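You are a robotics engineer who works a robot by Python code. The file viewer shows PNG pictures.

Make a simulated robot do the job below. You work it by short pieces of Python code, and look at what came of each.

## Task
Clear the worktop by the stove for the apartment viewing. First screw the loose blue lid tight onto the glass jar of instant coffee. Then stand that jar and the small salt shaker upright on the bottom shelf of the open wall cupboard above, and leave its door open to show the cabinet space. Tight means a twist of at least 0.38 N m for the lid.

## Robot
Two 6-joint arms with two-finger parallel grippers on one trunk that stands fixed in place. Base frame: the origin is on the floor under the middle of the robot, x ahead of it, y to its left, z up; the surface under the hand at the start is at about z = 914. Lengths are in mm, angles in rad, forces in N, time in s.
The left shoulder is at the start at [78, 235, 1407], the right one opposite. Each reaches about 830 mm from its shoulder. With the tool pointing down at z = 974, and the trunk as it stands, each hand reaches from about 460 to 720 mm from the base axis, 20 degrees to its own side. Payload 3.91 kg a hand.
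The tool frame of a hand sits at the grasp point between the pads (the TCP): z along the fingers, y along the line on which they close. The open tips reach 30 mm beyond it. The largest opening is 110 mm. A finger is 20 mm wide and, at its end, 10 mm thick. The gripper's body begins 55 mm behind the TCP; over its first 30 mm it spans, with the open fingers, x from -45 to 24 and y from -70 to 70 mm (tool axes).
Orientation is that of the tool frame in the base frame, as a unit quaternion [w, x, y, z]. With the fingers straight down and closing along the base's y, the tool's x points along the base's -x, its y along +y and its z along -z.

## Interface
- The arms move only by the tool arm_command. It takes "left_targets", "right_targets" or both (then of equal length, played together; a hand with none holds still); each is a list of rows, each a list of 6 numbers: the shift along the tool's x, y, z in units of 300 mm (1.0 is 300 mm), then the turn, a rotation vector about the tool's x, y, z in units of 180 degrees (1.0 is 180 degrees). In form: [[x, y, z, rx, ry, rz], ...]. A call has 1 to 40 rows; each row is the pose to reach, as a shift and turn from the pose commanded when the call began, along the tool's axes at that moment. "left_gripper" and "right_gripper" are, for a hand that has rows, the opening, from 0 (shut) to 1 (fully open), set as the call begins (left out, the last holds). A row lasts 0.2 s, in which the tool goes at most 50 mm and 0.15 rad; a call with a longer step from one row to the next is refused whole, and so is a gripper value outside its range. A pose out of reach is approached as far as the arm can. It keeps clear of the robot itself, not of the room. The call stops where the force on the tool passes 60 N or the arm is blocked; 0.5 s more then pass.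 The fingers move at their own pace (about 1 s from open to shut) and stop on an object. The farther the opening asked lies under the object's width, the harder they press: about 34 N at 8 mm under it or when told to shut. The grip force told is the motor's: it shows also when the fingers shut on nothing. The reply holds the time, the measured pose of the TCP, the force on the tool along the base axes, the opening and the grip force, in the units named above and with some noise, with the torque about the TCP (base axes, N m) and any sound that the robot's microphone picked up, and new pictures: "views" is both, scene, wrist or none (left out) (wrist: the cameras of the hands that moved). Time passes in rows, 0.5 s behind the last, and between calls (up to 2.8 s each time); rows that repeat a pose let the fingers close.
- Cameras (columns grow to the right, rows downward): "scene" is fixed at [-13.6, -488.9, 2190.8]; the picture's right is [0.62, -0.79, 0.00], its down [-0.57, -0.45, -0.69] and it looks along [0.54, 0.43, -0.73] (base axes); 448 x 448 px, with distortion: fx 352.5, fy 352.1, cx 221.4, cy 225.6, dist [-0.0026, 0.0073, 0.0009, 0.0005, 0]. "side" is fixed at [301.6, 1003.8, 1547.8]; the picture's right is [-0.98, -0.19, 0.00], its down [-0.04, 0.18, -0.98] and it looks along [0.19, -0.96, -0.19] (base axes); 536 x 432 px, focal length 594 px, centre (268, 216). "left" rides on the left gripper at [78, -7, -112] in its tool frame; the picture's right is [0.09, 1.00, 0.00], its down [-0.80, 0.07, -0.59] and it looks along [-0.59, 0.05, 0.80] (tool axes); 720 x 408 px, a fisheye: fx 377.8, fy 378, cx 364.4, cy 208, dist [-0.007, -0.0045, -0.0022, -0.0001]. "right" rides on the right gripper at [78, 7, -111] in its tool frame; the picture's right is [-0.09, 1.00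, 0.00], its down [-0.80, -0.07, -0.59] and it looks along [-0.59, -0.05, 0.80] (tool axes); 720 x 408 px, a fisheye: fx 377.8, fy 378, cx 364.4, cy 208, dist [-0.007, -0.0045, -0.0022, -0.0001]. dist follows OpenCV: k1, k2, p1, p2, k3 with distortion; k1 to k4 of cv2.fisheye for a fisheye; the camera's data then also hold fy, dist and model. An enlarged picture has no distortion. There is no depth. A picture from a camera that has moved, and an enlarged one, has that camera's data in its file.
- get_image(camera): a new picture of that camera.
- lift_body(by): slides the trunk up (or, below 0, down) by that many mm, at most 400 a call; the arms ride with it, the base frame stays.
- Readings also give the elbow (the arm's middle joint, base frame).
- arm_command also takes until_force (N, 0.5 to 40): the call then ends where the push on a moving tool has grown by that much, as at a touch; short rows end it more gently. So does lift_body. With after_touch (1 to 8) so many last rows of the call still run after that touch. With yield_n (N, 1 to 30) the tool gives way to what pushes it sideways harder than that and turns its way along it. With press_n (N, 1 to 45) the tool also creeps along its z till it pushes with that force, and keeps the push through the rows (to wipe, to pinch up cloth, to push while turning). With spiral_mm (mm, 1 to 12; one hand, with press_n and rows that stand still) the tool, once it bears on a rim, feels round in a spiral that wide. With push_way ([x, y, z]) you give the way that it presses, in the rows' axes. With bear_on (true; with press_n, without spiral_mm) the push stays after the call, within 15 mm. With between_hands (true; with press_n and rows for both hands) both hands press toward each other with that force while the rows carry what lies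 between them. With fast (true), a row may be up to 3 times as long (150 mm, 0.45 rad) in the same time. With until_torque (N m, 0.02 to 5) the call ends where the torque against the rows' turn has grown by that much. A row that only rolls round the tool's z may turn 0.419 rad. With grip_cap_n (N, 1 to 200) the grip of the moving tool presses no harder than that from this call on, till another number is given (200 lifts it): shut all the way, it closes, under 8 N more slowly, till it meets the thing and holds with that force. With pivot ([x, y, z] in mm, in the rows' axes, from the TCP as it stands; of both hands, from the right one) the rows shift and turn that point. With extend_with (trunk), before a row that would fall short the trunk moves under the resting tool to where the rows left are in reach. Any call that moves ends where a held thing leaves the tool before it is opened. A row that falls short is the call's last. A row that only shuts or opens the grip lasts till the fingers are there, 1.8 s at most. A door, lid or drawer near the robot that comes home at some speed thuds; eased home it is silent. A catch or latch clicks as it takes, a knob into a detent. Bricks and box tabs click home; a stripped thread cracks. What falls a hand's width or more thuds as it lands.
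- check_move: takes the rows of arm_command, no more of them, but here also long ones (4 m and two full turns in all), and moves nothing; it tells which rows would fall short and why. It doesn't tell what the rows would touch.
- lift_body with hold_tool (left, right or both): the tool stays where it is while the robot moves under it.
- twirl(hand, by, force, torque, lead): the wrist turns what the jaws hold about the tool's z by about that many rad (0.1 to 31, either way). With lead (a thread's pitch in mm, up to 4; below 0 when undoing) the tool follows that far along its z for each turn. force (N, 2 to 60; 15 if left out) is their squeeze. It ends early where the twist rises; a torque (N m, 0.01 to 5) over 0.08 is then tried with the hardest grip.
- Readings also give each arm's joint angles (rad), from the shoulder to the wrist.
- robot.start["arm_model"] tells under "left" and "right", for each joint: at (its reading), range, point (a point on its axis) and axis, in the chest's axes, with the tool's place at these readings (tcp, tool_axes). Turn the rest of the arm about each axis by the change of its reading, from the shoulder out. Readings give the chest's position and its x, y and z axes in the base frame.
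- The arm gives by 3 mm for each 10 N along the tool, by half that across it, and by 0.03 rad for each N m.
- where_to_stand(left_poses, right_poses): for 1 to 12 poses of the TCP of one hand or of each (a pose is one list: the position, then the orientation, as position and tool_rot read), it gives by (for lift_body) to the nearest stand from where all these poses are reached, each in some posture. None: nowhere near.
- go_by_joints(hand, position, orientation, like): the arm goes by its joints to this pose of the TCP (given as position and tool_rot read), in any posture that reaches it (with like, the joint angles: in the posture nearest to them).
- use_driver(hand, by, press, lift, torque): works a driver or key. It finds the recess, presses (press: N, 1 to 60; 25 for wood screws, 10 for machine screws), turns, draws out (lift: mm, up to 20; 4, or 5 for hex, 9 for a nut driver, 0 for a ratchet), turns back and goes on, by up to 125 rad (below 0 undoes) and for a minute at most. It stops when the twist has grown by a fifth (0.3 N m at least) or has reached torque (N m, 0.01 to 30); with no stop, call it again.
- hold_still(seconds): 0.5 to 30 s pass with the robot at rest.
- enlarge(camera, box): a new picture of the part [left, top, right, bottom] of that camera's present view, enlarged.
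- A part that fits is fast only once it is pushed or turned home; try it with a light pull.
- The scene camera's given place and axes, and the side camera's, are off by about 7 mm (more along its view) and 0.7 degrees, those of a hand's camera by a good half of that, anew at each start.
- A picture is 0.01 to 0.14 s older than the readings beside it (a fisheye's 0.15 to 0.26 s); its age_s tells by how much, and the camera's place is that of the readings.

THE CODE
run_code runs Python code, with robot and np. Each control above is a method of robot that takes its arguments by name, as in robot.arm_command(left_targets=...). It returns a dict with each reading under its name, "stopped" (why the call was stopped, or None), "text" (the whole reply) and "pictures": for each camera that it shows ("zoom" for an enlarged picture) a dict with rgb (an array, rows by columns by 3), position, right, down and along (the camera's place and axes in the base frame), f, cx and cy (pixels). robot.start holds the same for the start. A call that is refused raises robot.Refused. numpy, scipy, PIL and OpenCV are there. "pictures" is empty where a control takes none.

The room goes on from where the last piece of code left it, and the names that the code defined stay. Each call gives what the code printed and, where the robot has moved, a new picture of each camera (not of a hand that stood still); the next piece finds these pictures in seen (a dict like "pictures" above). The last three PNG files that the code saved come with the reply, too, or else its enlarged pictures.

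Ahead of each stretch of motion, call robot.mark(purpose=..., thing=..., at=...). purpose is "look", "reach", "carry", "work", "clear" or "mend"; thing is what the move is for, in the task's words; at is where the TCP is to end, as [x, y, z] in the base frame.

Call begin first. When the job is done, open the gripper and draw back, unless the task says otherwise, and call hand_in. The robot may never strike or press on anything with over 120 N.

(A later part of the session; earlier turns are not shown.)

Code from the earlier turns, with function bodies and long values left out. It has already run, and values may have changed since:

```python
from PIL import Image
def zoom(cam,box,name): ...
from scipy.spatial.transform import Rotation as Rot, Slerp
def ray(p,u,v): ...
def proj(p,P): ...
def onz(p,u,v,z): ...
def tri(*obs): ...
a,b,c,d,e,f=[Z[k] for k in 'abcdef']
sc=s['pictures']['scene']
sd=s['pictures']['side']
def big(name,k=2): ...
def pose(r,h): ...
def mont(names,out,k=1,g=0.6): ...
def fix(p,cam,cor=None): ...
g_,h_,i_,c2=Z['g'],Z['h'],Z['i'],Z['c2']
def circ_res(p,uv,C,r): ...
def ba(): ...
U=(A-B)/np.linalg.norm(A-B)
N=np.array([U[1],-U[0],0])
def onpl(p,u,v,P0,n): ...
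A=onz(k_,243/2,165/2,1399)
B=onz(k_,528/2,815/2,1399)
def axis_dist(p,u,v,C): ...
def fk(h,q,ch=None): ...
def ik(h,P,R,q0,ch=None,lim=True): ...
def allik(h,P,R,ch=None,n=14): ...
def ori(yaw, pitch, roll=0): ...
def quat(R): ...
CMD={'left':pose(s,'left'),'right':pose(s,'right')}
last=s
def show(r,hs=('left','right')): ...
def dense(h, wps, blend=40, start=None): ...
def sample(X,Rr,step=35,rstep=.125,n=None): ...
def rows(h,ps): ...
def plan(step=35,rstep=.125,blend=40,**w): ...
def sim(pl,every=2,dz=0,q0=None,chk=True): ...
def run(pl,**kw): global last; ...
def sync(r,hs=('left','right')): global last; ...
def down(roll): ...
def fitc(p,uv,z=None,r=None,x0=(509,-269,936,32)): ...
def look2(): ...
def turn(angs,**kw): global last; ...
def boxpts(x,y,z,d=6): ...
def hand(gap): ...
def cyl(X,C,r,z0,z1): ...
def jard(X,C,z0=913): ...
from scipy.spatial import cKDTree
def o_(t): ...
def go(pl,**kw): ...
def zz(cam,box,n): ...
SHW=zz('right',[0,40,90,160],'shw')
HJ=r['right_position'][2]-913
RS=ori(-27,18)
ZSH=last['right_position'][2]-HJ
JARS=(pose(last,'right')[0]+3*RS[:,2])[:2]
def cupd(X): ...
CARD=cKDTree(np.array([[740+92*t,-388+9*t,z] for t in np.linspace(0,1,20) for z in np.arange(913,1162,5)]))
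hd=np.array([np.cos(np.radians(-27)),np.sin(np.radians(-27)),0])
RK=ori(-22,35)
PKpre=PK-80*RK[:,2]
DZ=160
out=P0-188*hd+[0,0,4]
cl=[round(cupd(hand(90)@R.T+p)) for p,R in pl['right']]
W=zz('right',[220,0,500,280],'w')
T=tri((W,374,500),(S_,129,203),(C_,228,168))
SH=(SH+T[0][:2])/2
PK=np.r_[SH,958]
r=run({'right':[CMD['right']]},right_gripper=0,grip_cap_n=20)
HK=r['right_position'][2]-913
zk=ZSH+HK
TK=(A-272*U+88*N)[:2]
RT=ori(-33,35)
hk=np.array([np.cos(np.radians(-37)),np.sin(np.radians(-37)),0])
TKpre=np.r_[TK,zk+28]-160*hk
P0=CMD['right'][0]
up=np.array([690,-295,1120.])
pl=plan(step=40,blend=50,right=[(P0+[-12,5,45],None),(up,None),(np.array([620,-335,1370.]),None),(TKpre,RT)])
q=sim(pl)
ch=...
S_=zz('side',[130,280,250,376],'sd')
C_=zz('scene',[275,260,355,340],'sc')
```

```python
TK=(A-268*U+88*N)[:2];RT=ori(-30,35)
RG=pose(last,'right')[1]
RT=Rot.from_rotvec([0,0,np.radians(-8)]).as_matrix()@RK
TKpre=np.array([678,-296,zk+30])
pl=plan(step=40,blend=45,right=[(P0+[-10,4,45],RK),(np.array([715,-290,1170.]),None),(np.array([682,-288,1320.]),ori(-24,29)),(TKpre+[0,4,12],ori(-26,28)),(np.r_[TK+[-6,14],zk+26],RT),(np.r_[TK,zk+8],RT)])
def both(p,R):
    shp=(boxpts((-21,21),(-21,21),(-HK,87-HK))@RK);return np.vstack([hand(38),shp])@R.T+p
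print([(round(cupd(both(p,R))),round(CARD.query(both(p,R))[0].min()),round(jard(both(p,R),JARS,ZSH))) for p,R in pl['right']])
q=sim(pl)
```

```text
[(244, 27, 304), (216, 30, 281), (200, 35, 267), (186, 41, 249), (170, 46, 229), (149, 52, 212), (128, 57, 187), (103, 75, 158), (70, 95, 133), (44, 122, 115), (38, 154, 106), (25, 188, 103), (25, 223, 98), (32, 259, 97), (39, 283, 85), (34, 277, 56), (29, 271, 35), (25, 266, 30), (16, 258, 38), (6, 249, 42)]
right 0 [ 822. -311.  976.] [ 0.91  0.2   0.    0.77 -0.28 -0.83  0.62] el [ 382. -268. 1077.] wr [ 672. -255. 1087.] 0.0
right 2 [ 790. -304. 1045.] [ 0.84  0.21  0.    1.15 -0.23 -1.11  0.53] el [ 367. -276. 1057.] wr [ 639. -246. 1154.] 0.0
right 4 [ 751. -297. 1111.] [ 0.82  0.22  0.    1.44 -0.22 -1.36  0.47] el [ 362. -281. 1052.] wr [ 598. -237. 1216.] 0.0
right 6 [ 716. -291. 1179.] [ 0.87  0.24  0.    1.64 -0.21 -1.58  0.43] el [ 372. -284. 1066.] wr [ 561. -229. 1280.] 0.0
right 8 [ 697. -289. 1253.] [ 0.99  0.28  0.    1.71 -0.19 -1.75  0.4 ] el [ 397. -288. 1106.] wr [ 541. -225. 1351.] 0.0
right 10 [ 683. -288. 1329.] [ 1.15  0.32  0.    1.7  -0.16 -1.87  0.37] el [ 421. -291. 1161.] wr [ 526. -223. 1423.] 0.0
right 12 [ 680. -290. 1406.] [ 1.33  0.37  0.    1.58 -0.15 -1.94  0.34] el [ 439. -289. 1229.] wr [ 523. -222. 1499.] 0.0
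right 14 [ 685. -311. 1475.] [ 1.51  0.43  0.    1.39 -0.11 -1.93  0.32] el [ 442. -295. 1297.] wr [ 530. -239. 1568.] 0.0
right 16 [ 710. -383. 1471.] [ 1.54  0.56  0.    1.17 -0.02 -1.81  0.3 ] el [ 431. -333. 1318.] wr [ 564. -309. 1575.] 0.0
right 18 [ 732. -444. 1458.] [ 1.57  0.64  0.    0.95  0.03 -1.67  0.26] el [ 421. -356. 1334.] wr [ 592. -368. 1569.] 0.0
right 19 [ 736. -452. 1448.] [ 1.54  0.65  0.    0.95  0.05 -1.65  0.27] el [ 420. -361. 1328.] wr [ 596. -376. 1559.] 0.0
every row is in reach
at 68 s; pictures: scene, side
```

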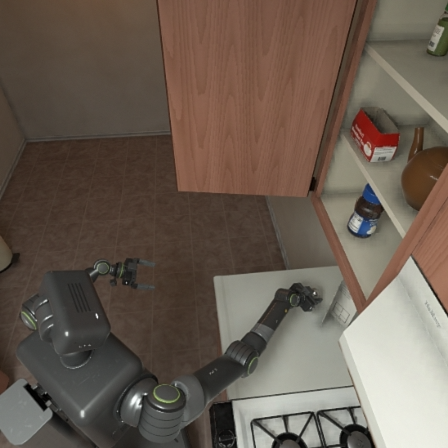

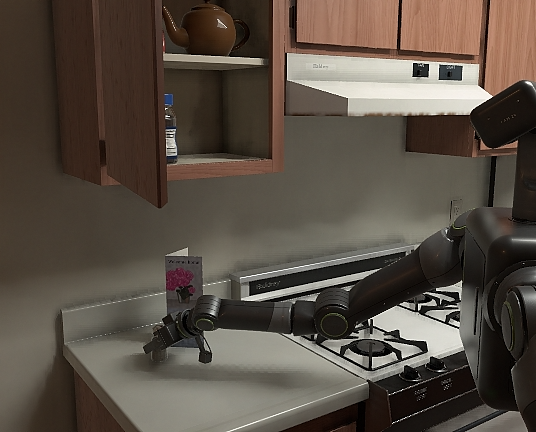

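```python
robot.mark(purpose='carry',thing='small salt shaker',at=[*TK.tolist(),zk])
pl=plan(step=34,blend=45,right=[(P0+[-10,4,45],RK),(np.array([715,-290,1170.]),None),(np.array([680,-286,1320.]),ori(-24,29)),(TKpre+[-1,6,12],ori(-26,28)),(np.r_[TK+[-8,14],zk+26],RT),(np.r_[TK,zk+8],RT)])
r=go(pl);assert not r['stopped']
P1,R1_=CMD['right']
r=run({'right':[(P1-[0,0,dz],R1_) for dz in np.arange(2,22,2.)]},until_force=2.5)
W=zz('right',[220,0,500,280],'w');S_=zz('side',[140,50,320,195],'sd');C_=zz('scene',[300,170,440,310],'sc');mont(['w','sd','sc'],'m1.png')
```

```text
t 73.7 stopped None chest [5.2, 0.1, 1267.5]
right [ 734.  -451.4 1449.2] z [ 0.711 -0.412 -0.57 ] y [ 0.5    0.866 -0.002] F [-0.2, 0.3, -0.4] M [-0.03, 0.05, 0.02] gap 38.1 19.7 q [1.538, 0.649, 0.0, 0.977, 0.047, -1.656, 0.267]
  > right joints allow a turn about the tool's z of: [2.618, -3.142]
t 75.7 stopped stopped in row 7 (right hand): the force on the tool changed by as much as was asked; the commanded pose now lies on the row's line, as far along as the tool got chest [5.1, -0.0, 1267.4]
right [ 734.  -451.1 1439.5] z [ 0.711 -0.412 -0.57 ] y [ 0.5    0.866 -0.002] F [-1.2, 0.3, -0.6] M [0.0, -0.01, -0.01] gap 38.1 19.0 q [1.504, 0.651, 0.0, 1.011, 0.056, -1.66, 0.278]
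  > right joints allow a turn about the tool's z of: [2.618, -3.142]
  > stopped in row 7 (right hand): the force on the tool changed by as much as was asked; the commanded pose now lies on the row's line, as far along as the tool got
at 76 s; pictures: scene, right, side, m1.png
```

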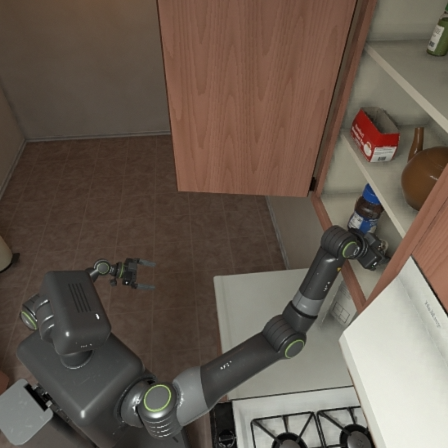

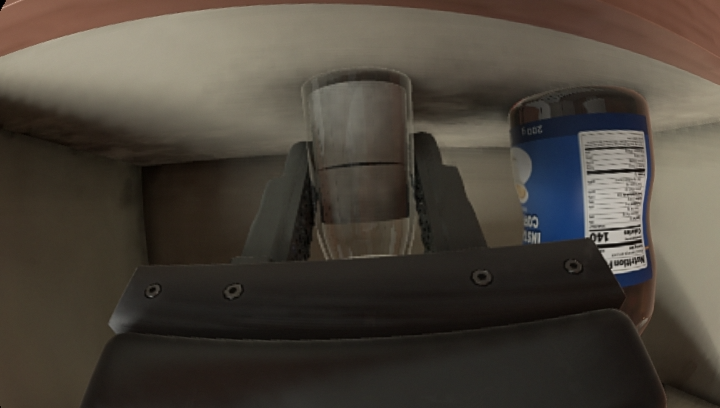

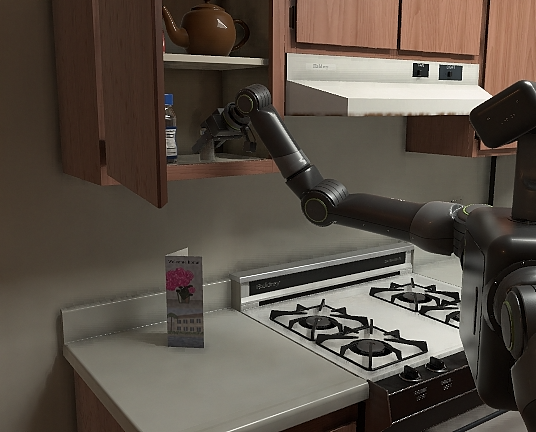

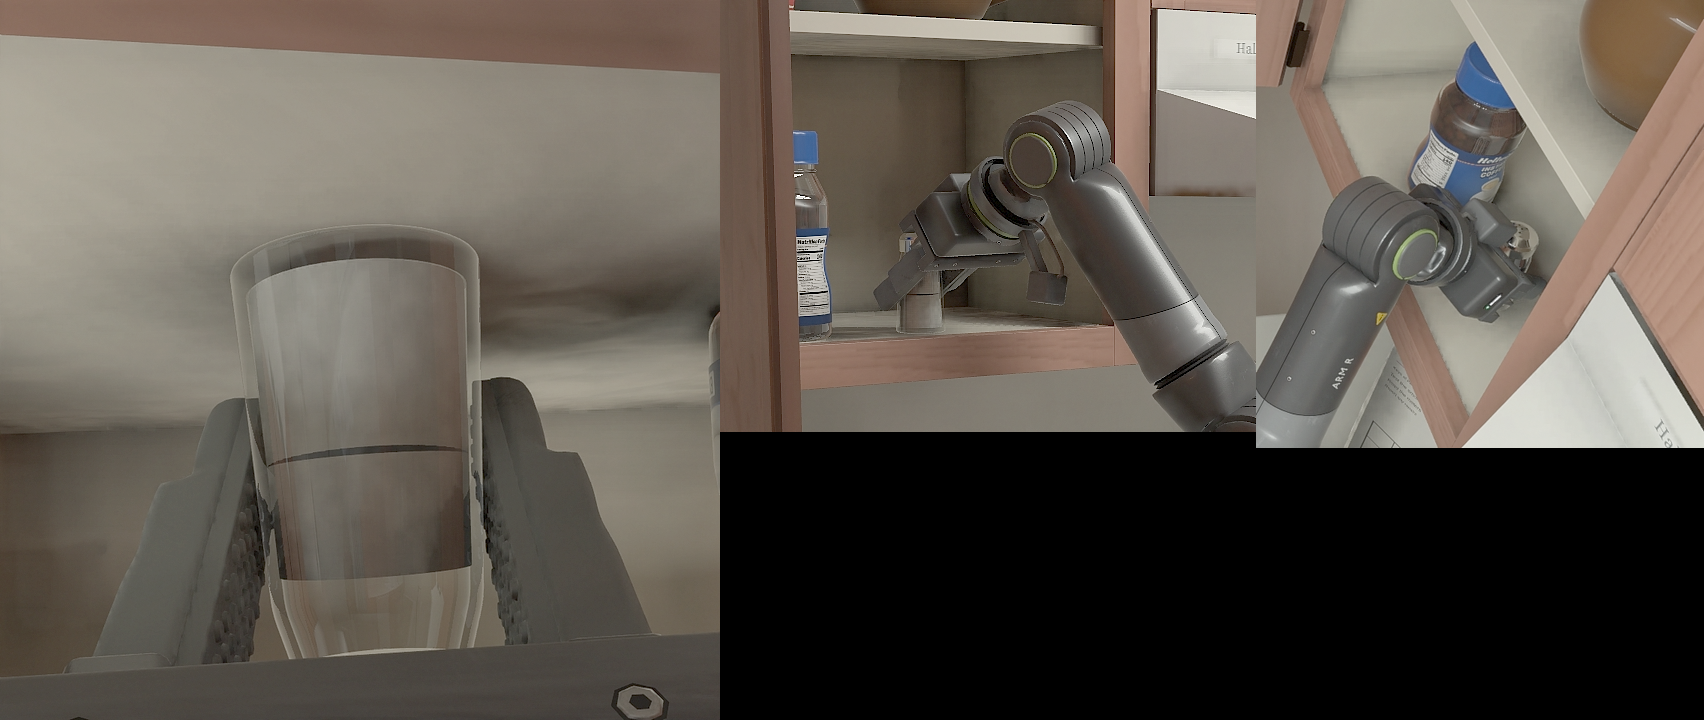

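```python
P1=pose(last,'right')[0];SHS=P1[:2].copy();hd=np.array([np.cos(np.radians(-30)),np.sin(np.radians(-30)),0])
end=P1-215*hd+[0,0,30]
robot.mark(purpose='clear',thing='small salt shaker',at=end.tolist())
r=run({'right':[CMD['right']]},right_gripper=0.62)
CMD['right']=(pose(last,'right')[0],RT)
pl=plan(step=30,blend=30,right=[(P1-65*hd+[0,0,22],ori(-30,31)),(end,ori(-30,10))])
cl=[(round(cupd(X)),round(cyl(X,SHS,21,ZSH,ZSH+88)),round(jard(X,JARS,ZSH))) for X in[hand(68)@R.T+p for p,R in pl['right']]];print(cl)
sim(pl,every=3);assert np.min(cl)>8
r=go(pl)
W=zz('right',[200,0,600,280],'w');S_=zz('side',[140,50,320,195],'sd');C_=zz('scene',[290,170,440,330],'sc');mont(['w','sd','sc'],'m1.png')
```

```text
t 76.5 stopped None chest [5.0, 0.2, 1267.5]
right [ 734.7 -449.  1438.2] z [ 0.709 -0.414 -0.571] y [ 0.501  0.865 -0.004] F [-0.1, -0.2, 0.2] M [-0.02, -0.03, 0.02] gap 68.1 0.1 q [1.506, 0.649, 0.0, 1.009, 0.054, -1.66, 0.276]
  > right joints allow a turn about the tool's z of: [2.618, -3.142]
[(19, 11, 30), (29, 14, 44), (37, 29, 64), (42, 53, 87), (45, 79, 112), (55, 106, 138), (74, 134, 165), (91, 156, 186), (99, 166, 196)]
right 0 [ 723. -443. 1443.] [ 1.49  0.65  0.    1.09  0.06 -1.71  0.28] el [ 419. -367. 1311.] wr [ 580. -367. 1553.] 0.0
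right 3 [ 650. -402. 1463.] [ 1.39  0.66  0.    1.54  0.05 -1.94  0.33] el [ 416. -378. 1278.] wr [ 496. -321. 1551.] 0.0
right 5 [ 600. -374. 1466.] [ 1.31  0.65  0.    1.83 -0.   -2.01  0.35] el [ 413. -380. 1252.] wr [ 438. -289. 1526.] 5.0
right 6 [ 575. -359. 1468.] [ 1.27  0.63  0.    1.96 -0.05 -2.01  0.34] el [ 412. -379. 1238.] wr [ 413. -275. 1509.] 12.4
right 7 [ 556. -349. 1469.] [ 1.25  0.61  0.    2.05 -0.1  -2.01  0.32] el [ 413. -374. 1228.] wr [ 395. -263. 1496.] 17.1
right 8 [ 548. -344. 1470.] [ 1.24  0.59  0.    2.09 -0.13 -2.01  0.31] el [ 414. -370. 1223.] wr [ 387. -258. 1490.] 19.1
right hand would fall short: row 7, 8, 9 (row 7: joint 5 at its end (1 is at the shoulder); short by 29.0 mm and 0.052 rad; the last pose is in reach with the trunk moved by 100.0 mm; with extend_with the robot looks for a place from which the rows are in reach)
Traceback (most recent call last):
  File "code40", line 10, in <module>
    r=go(pl)
  File "code31", line 12, in go
    assert 'every row' in t,t
           ^^^^^^^^^^^^^^^^
AssertionError: right hand would fall short: row 7, 8, 9 (row 7: joint 5 at its end (1 is at the shoulder); short by 29.0 mm and 0.052 rad; the last pose is in reach with the trunk moved by 100.0 mm; with extend_with the robot looks for a place from which the rows are in reach)
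at 77 s; pictures: scene, right, side
```

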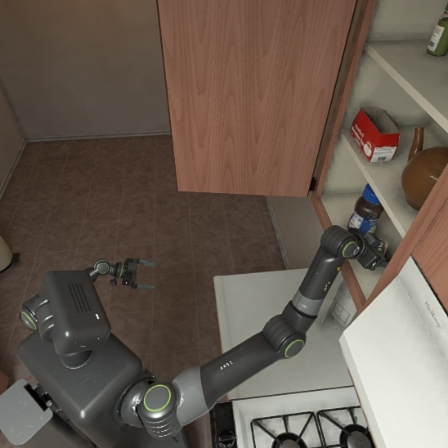

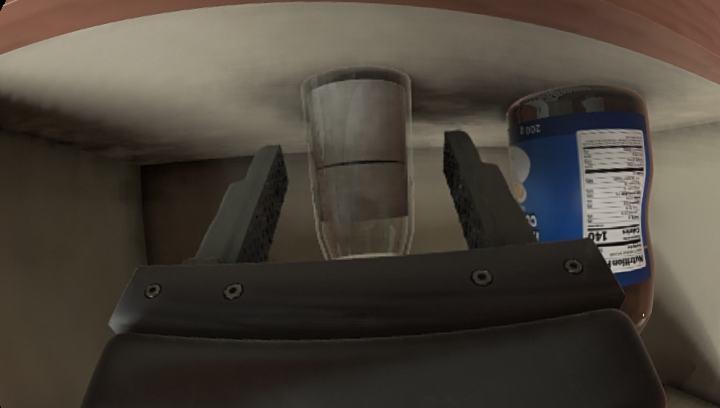

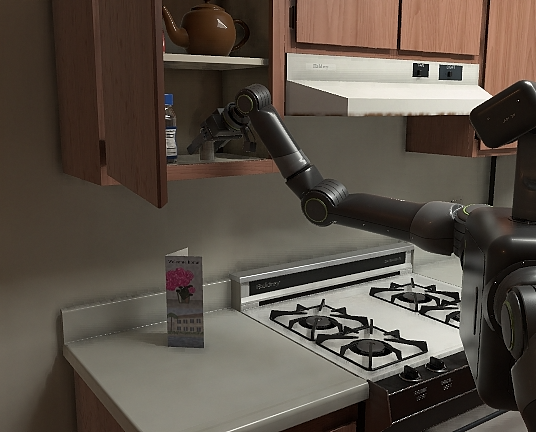

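```python
end=np.array([575,-315,1465.])
robot.mark(purpose='clear',thing='small salt shaker',at=end.tolist())
pl=plan(step=30,blend=30,right=[(P1-65*hd+[0,0,22],ori(-30,30)),(end,ori(-28,2))])
cl=[(round(cupd(X)),round(cyl(X,SHS,21,ZSH,ZSH+88)),round(jard(X,JARS,ZSH))) for X in[hand(68)@R.T+p for p,R in pl['right']]];print(cl)
sim(pl,every=3);assert np.min(cl)>8
r=go(pl)
W=zz('right',[200,0,600,280],'w');S_=zz('side',[140,50,320,195],'sd');C_=zz('scene',[290,170,440,330],'sc');mont(['w','sd','sc'],'m1.png')
n1=robot.get_image(camera='scene')['pictures']['scene']['rgb'];n2=robot.get_image(camera='side')['pictures']['side']['rgb']
df=lambda x,y:np.clip(np.abs(x.astype(int)-y).max(2)*4,0,255).astype(np.uint8)
Image.fromarray(np.hstack([df(n1,sc['rgb'])[:432],df(n2,sd['rgb'])])).save('m2.png')
```

```text
[(19, 11, 30), (29, 13, 44), (37, 27, 61), (42, 47, 81), (45, 70, 102), (54, 96, 126), (72, 123, 152), (89, 143, 172), (97, 153, 181)]
right 0 [ 723. -443. 1443.] [ 1.49  0.65  0.    1.09  0.06 -1.71  0.29] el [ 419. -367. 1310.] wr [ 580. -367. 1553.] 0.0
right 3 [ 656. -397. 1462.] [ 1.37  0.64  0.    1.55  0.03 -1.9   0.34] el [ 417. -374. 1271.] wr [ 498. -314. 1543.] 0.0
right 6 [ 597. -337. 1464.] [ 1.25  0.52  0.    1.96 -0.18 -1.92  0.3 ] el [ 422. -346. 1220.] wr [ 424. -251. 1494.] 0.0
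right 8 [ 575. -315. 1465.] [ 1.23  0.44  0.    2.08 -0.29 -1.9   0.24] el [ 426. -324. 1202.] wr [ 401. -229. 1475.] 0.0
every row is in reach
t 78.9 stopped None chest [4.4, -0.2, 1267.7]
right [ 572.2 -316.3 1464.2] z [ 0.881 -0.472 -0.033] y [ 0.472  0.882 -0.002] F [-0.2, 0.4, -0.3] M [-0.01, -0.02, -0.02] gap 68.1 0.1 q [1.22, 0.445, 0.0, 2.082, -0.291, -1.897, 0.239]
  > right joints allow a turn about the tool's z of: [2.618, -3.142]
at 79 s; pictures: scene, right, side, m1.png, m2.png
```

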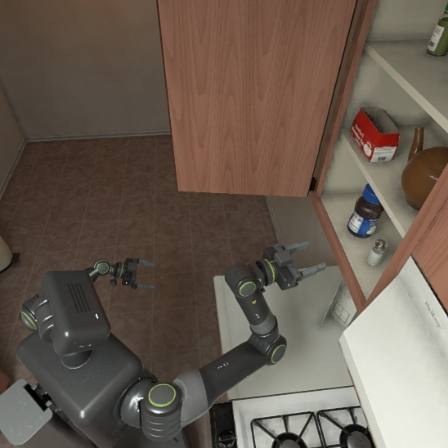

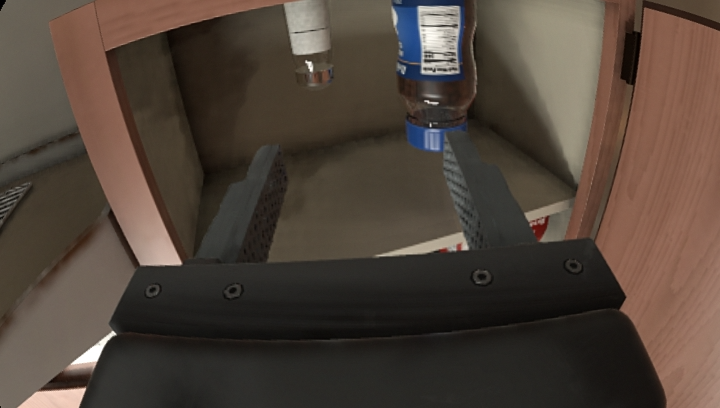

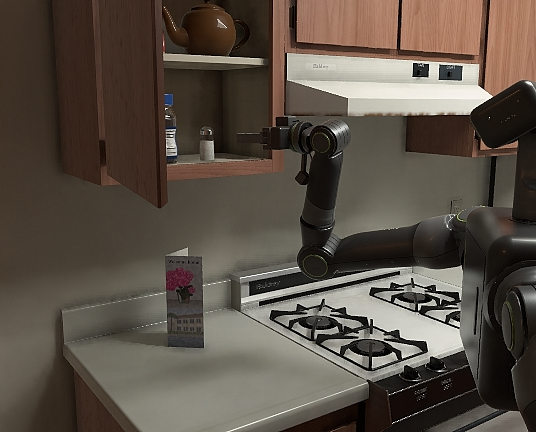

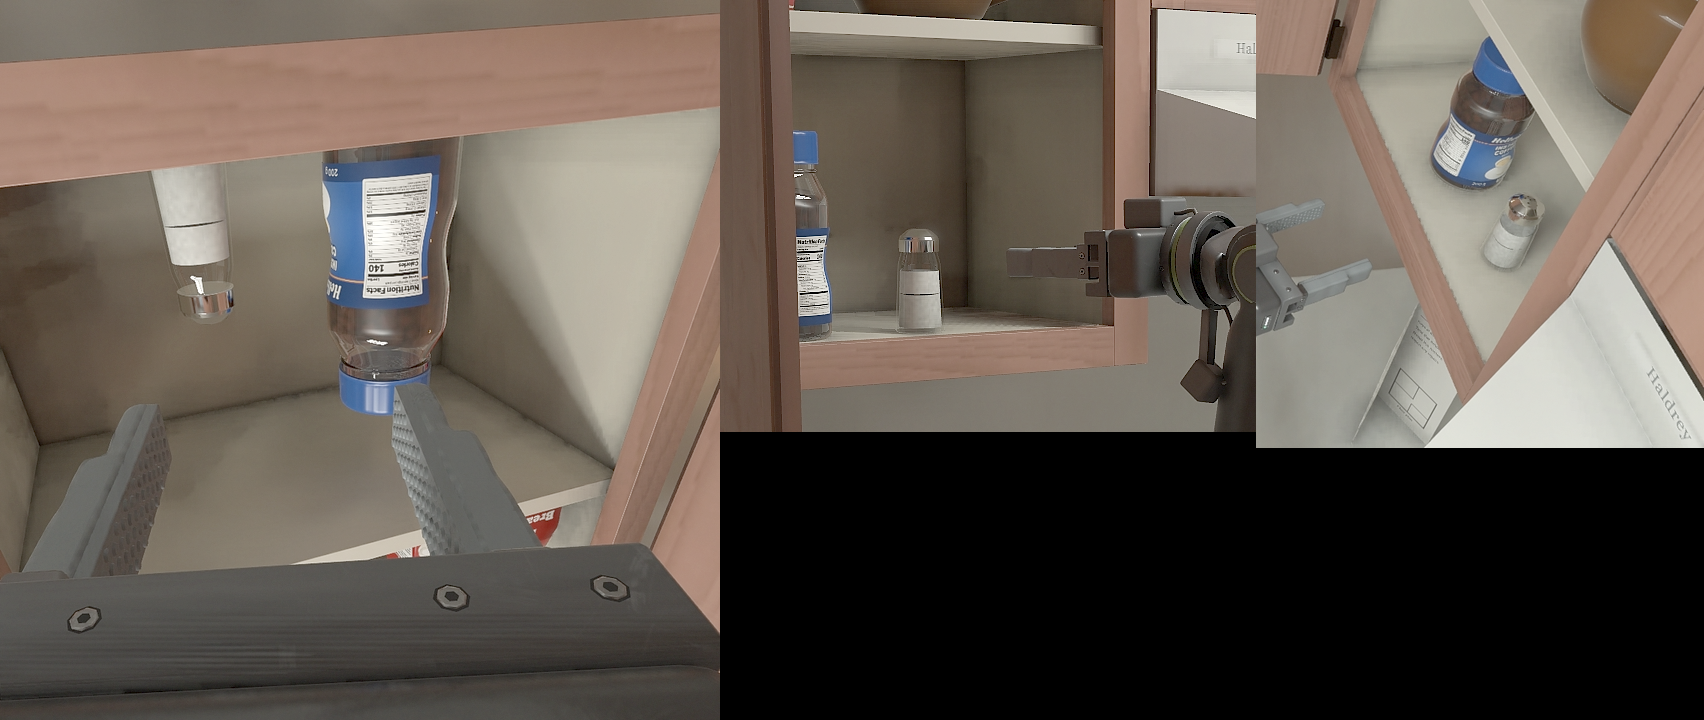

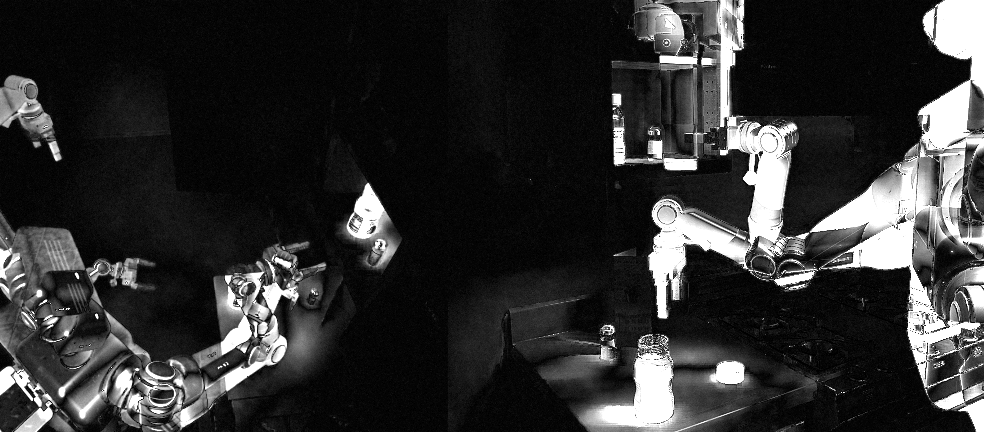

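Request:
hand_in()

```text
Handed in.
```

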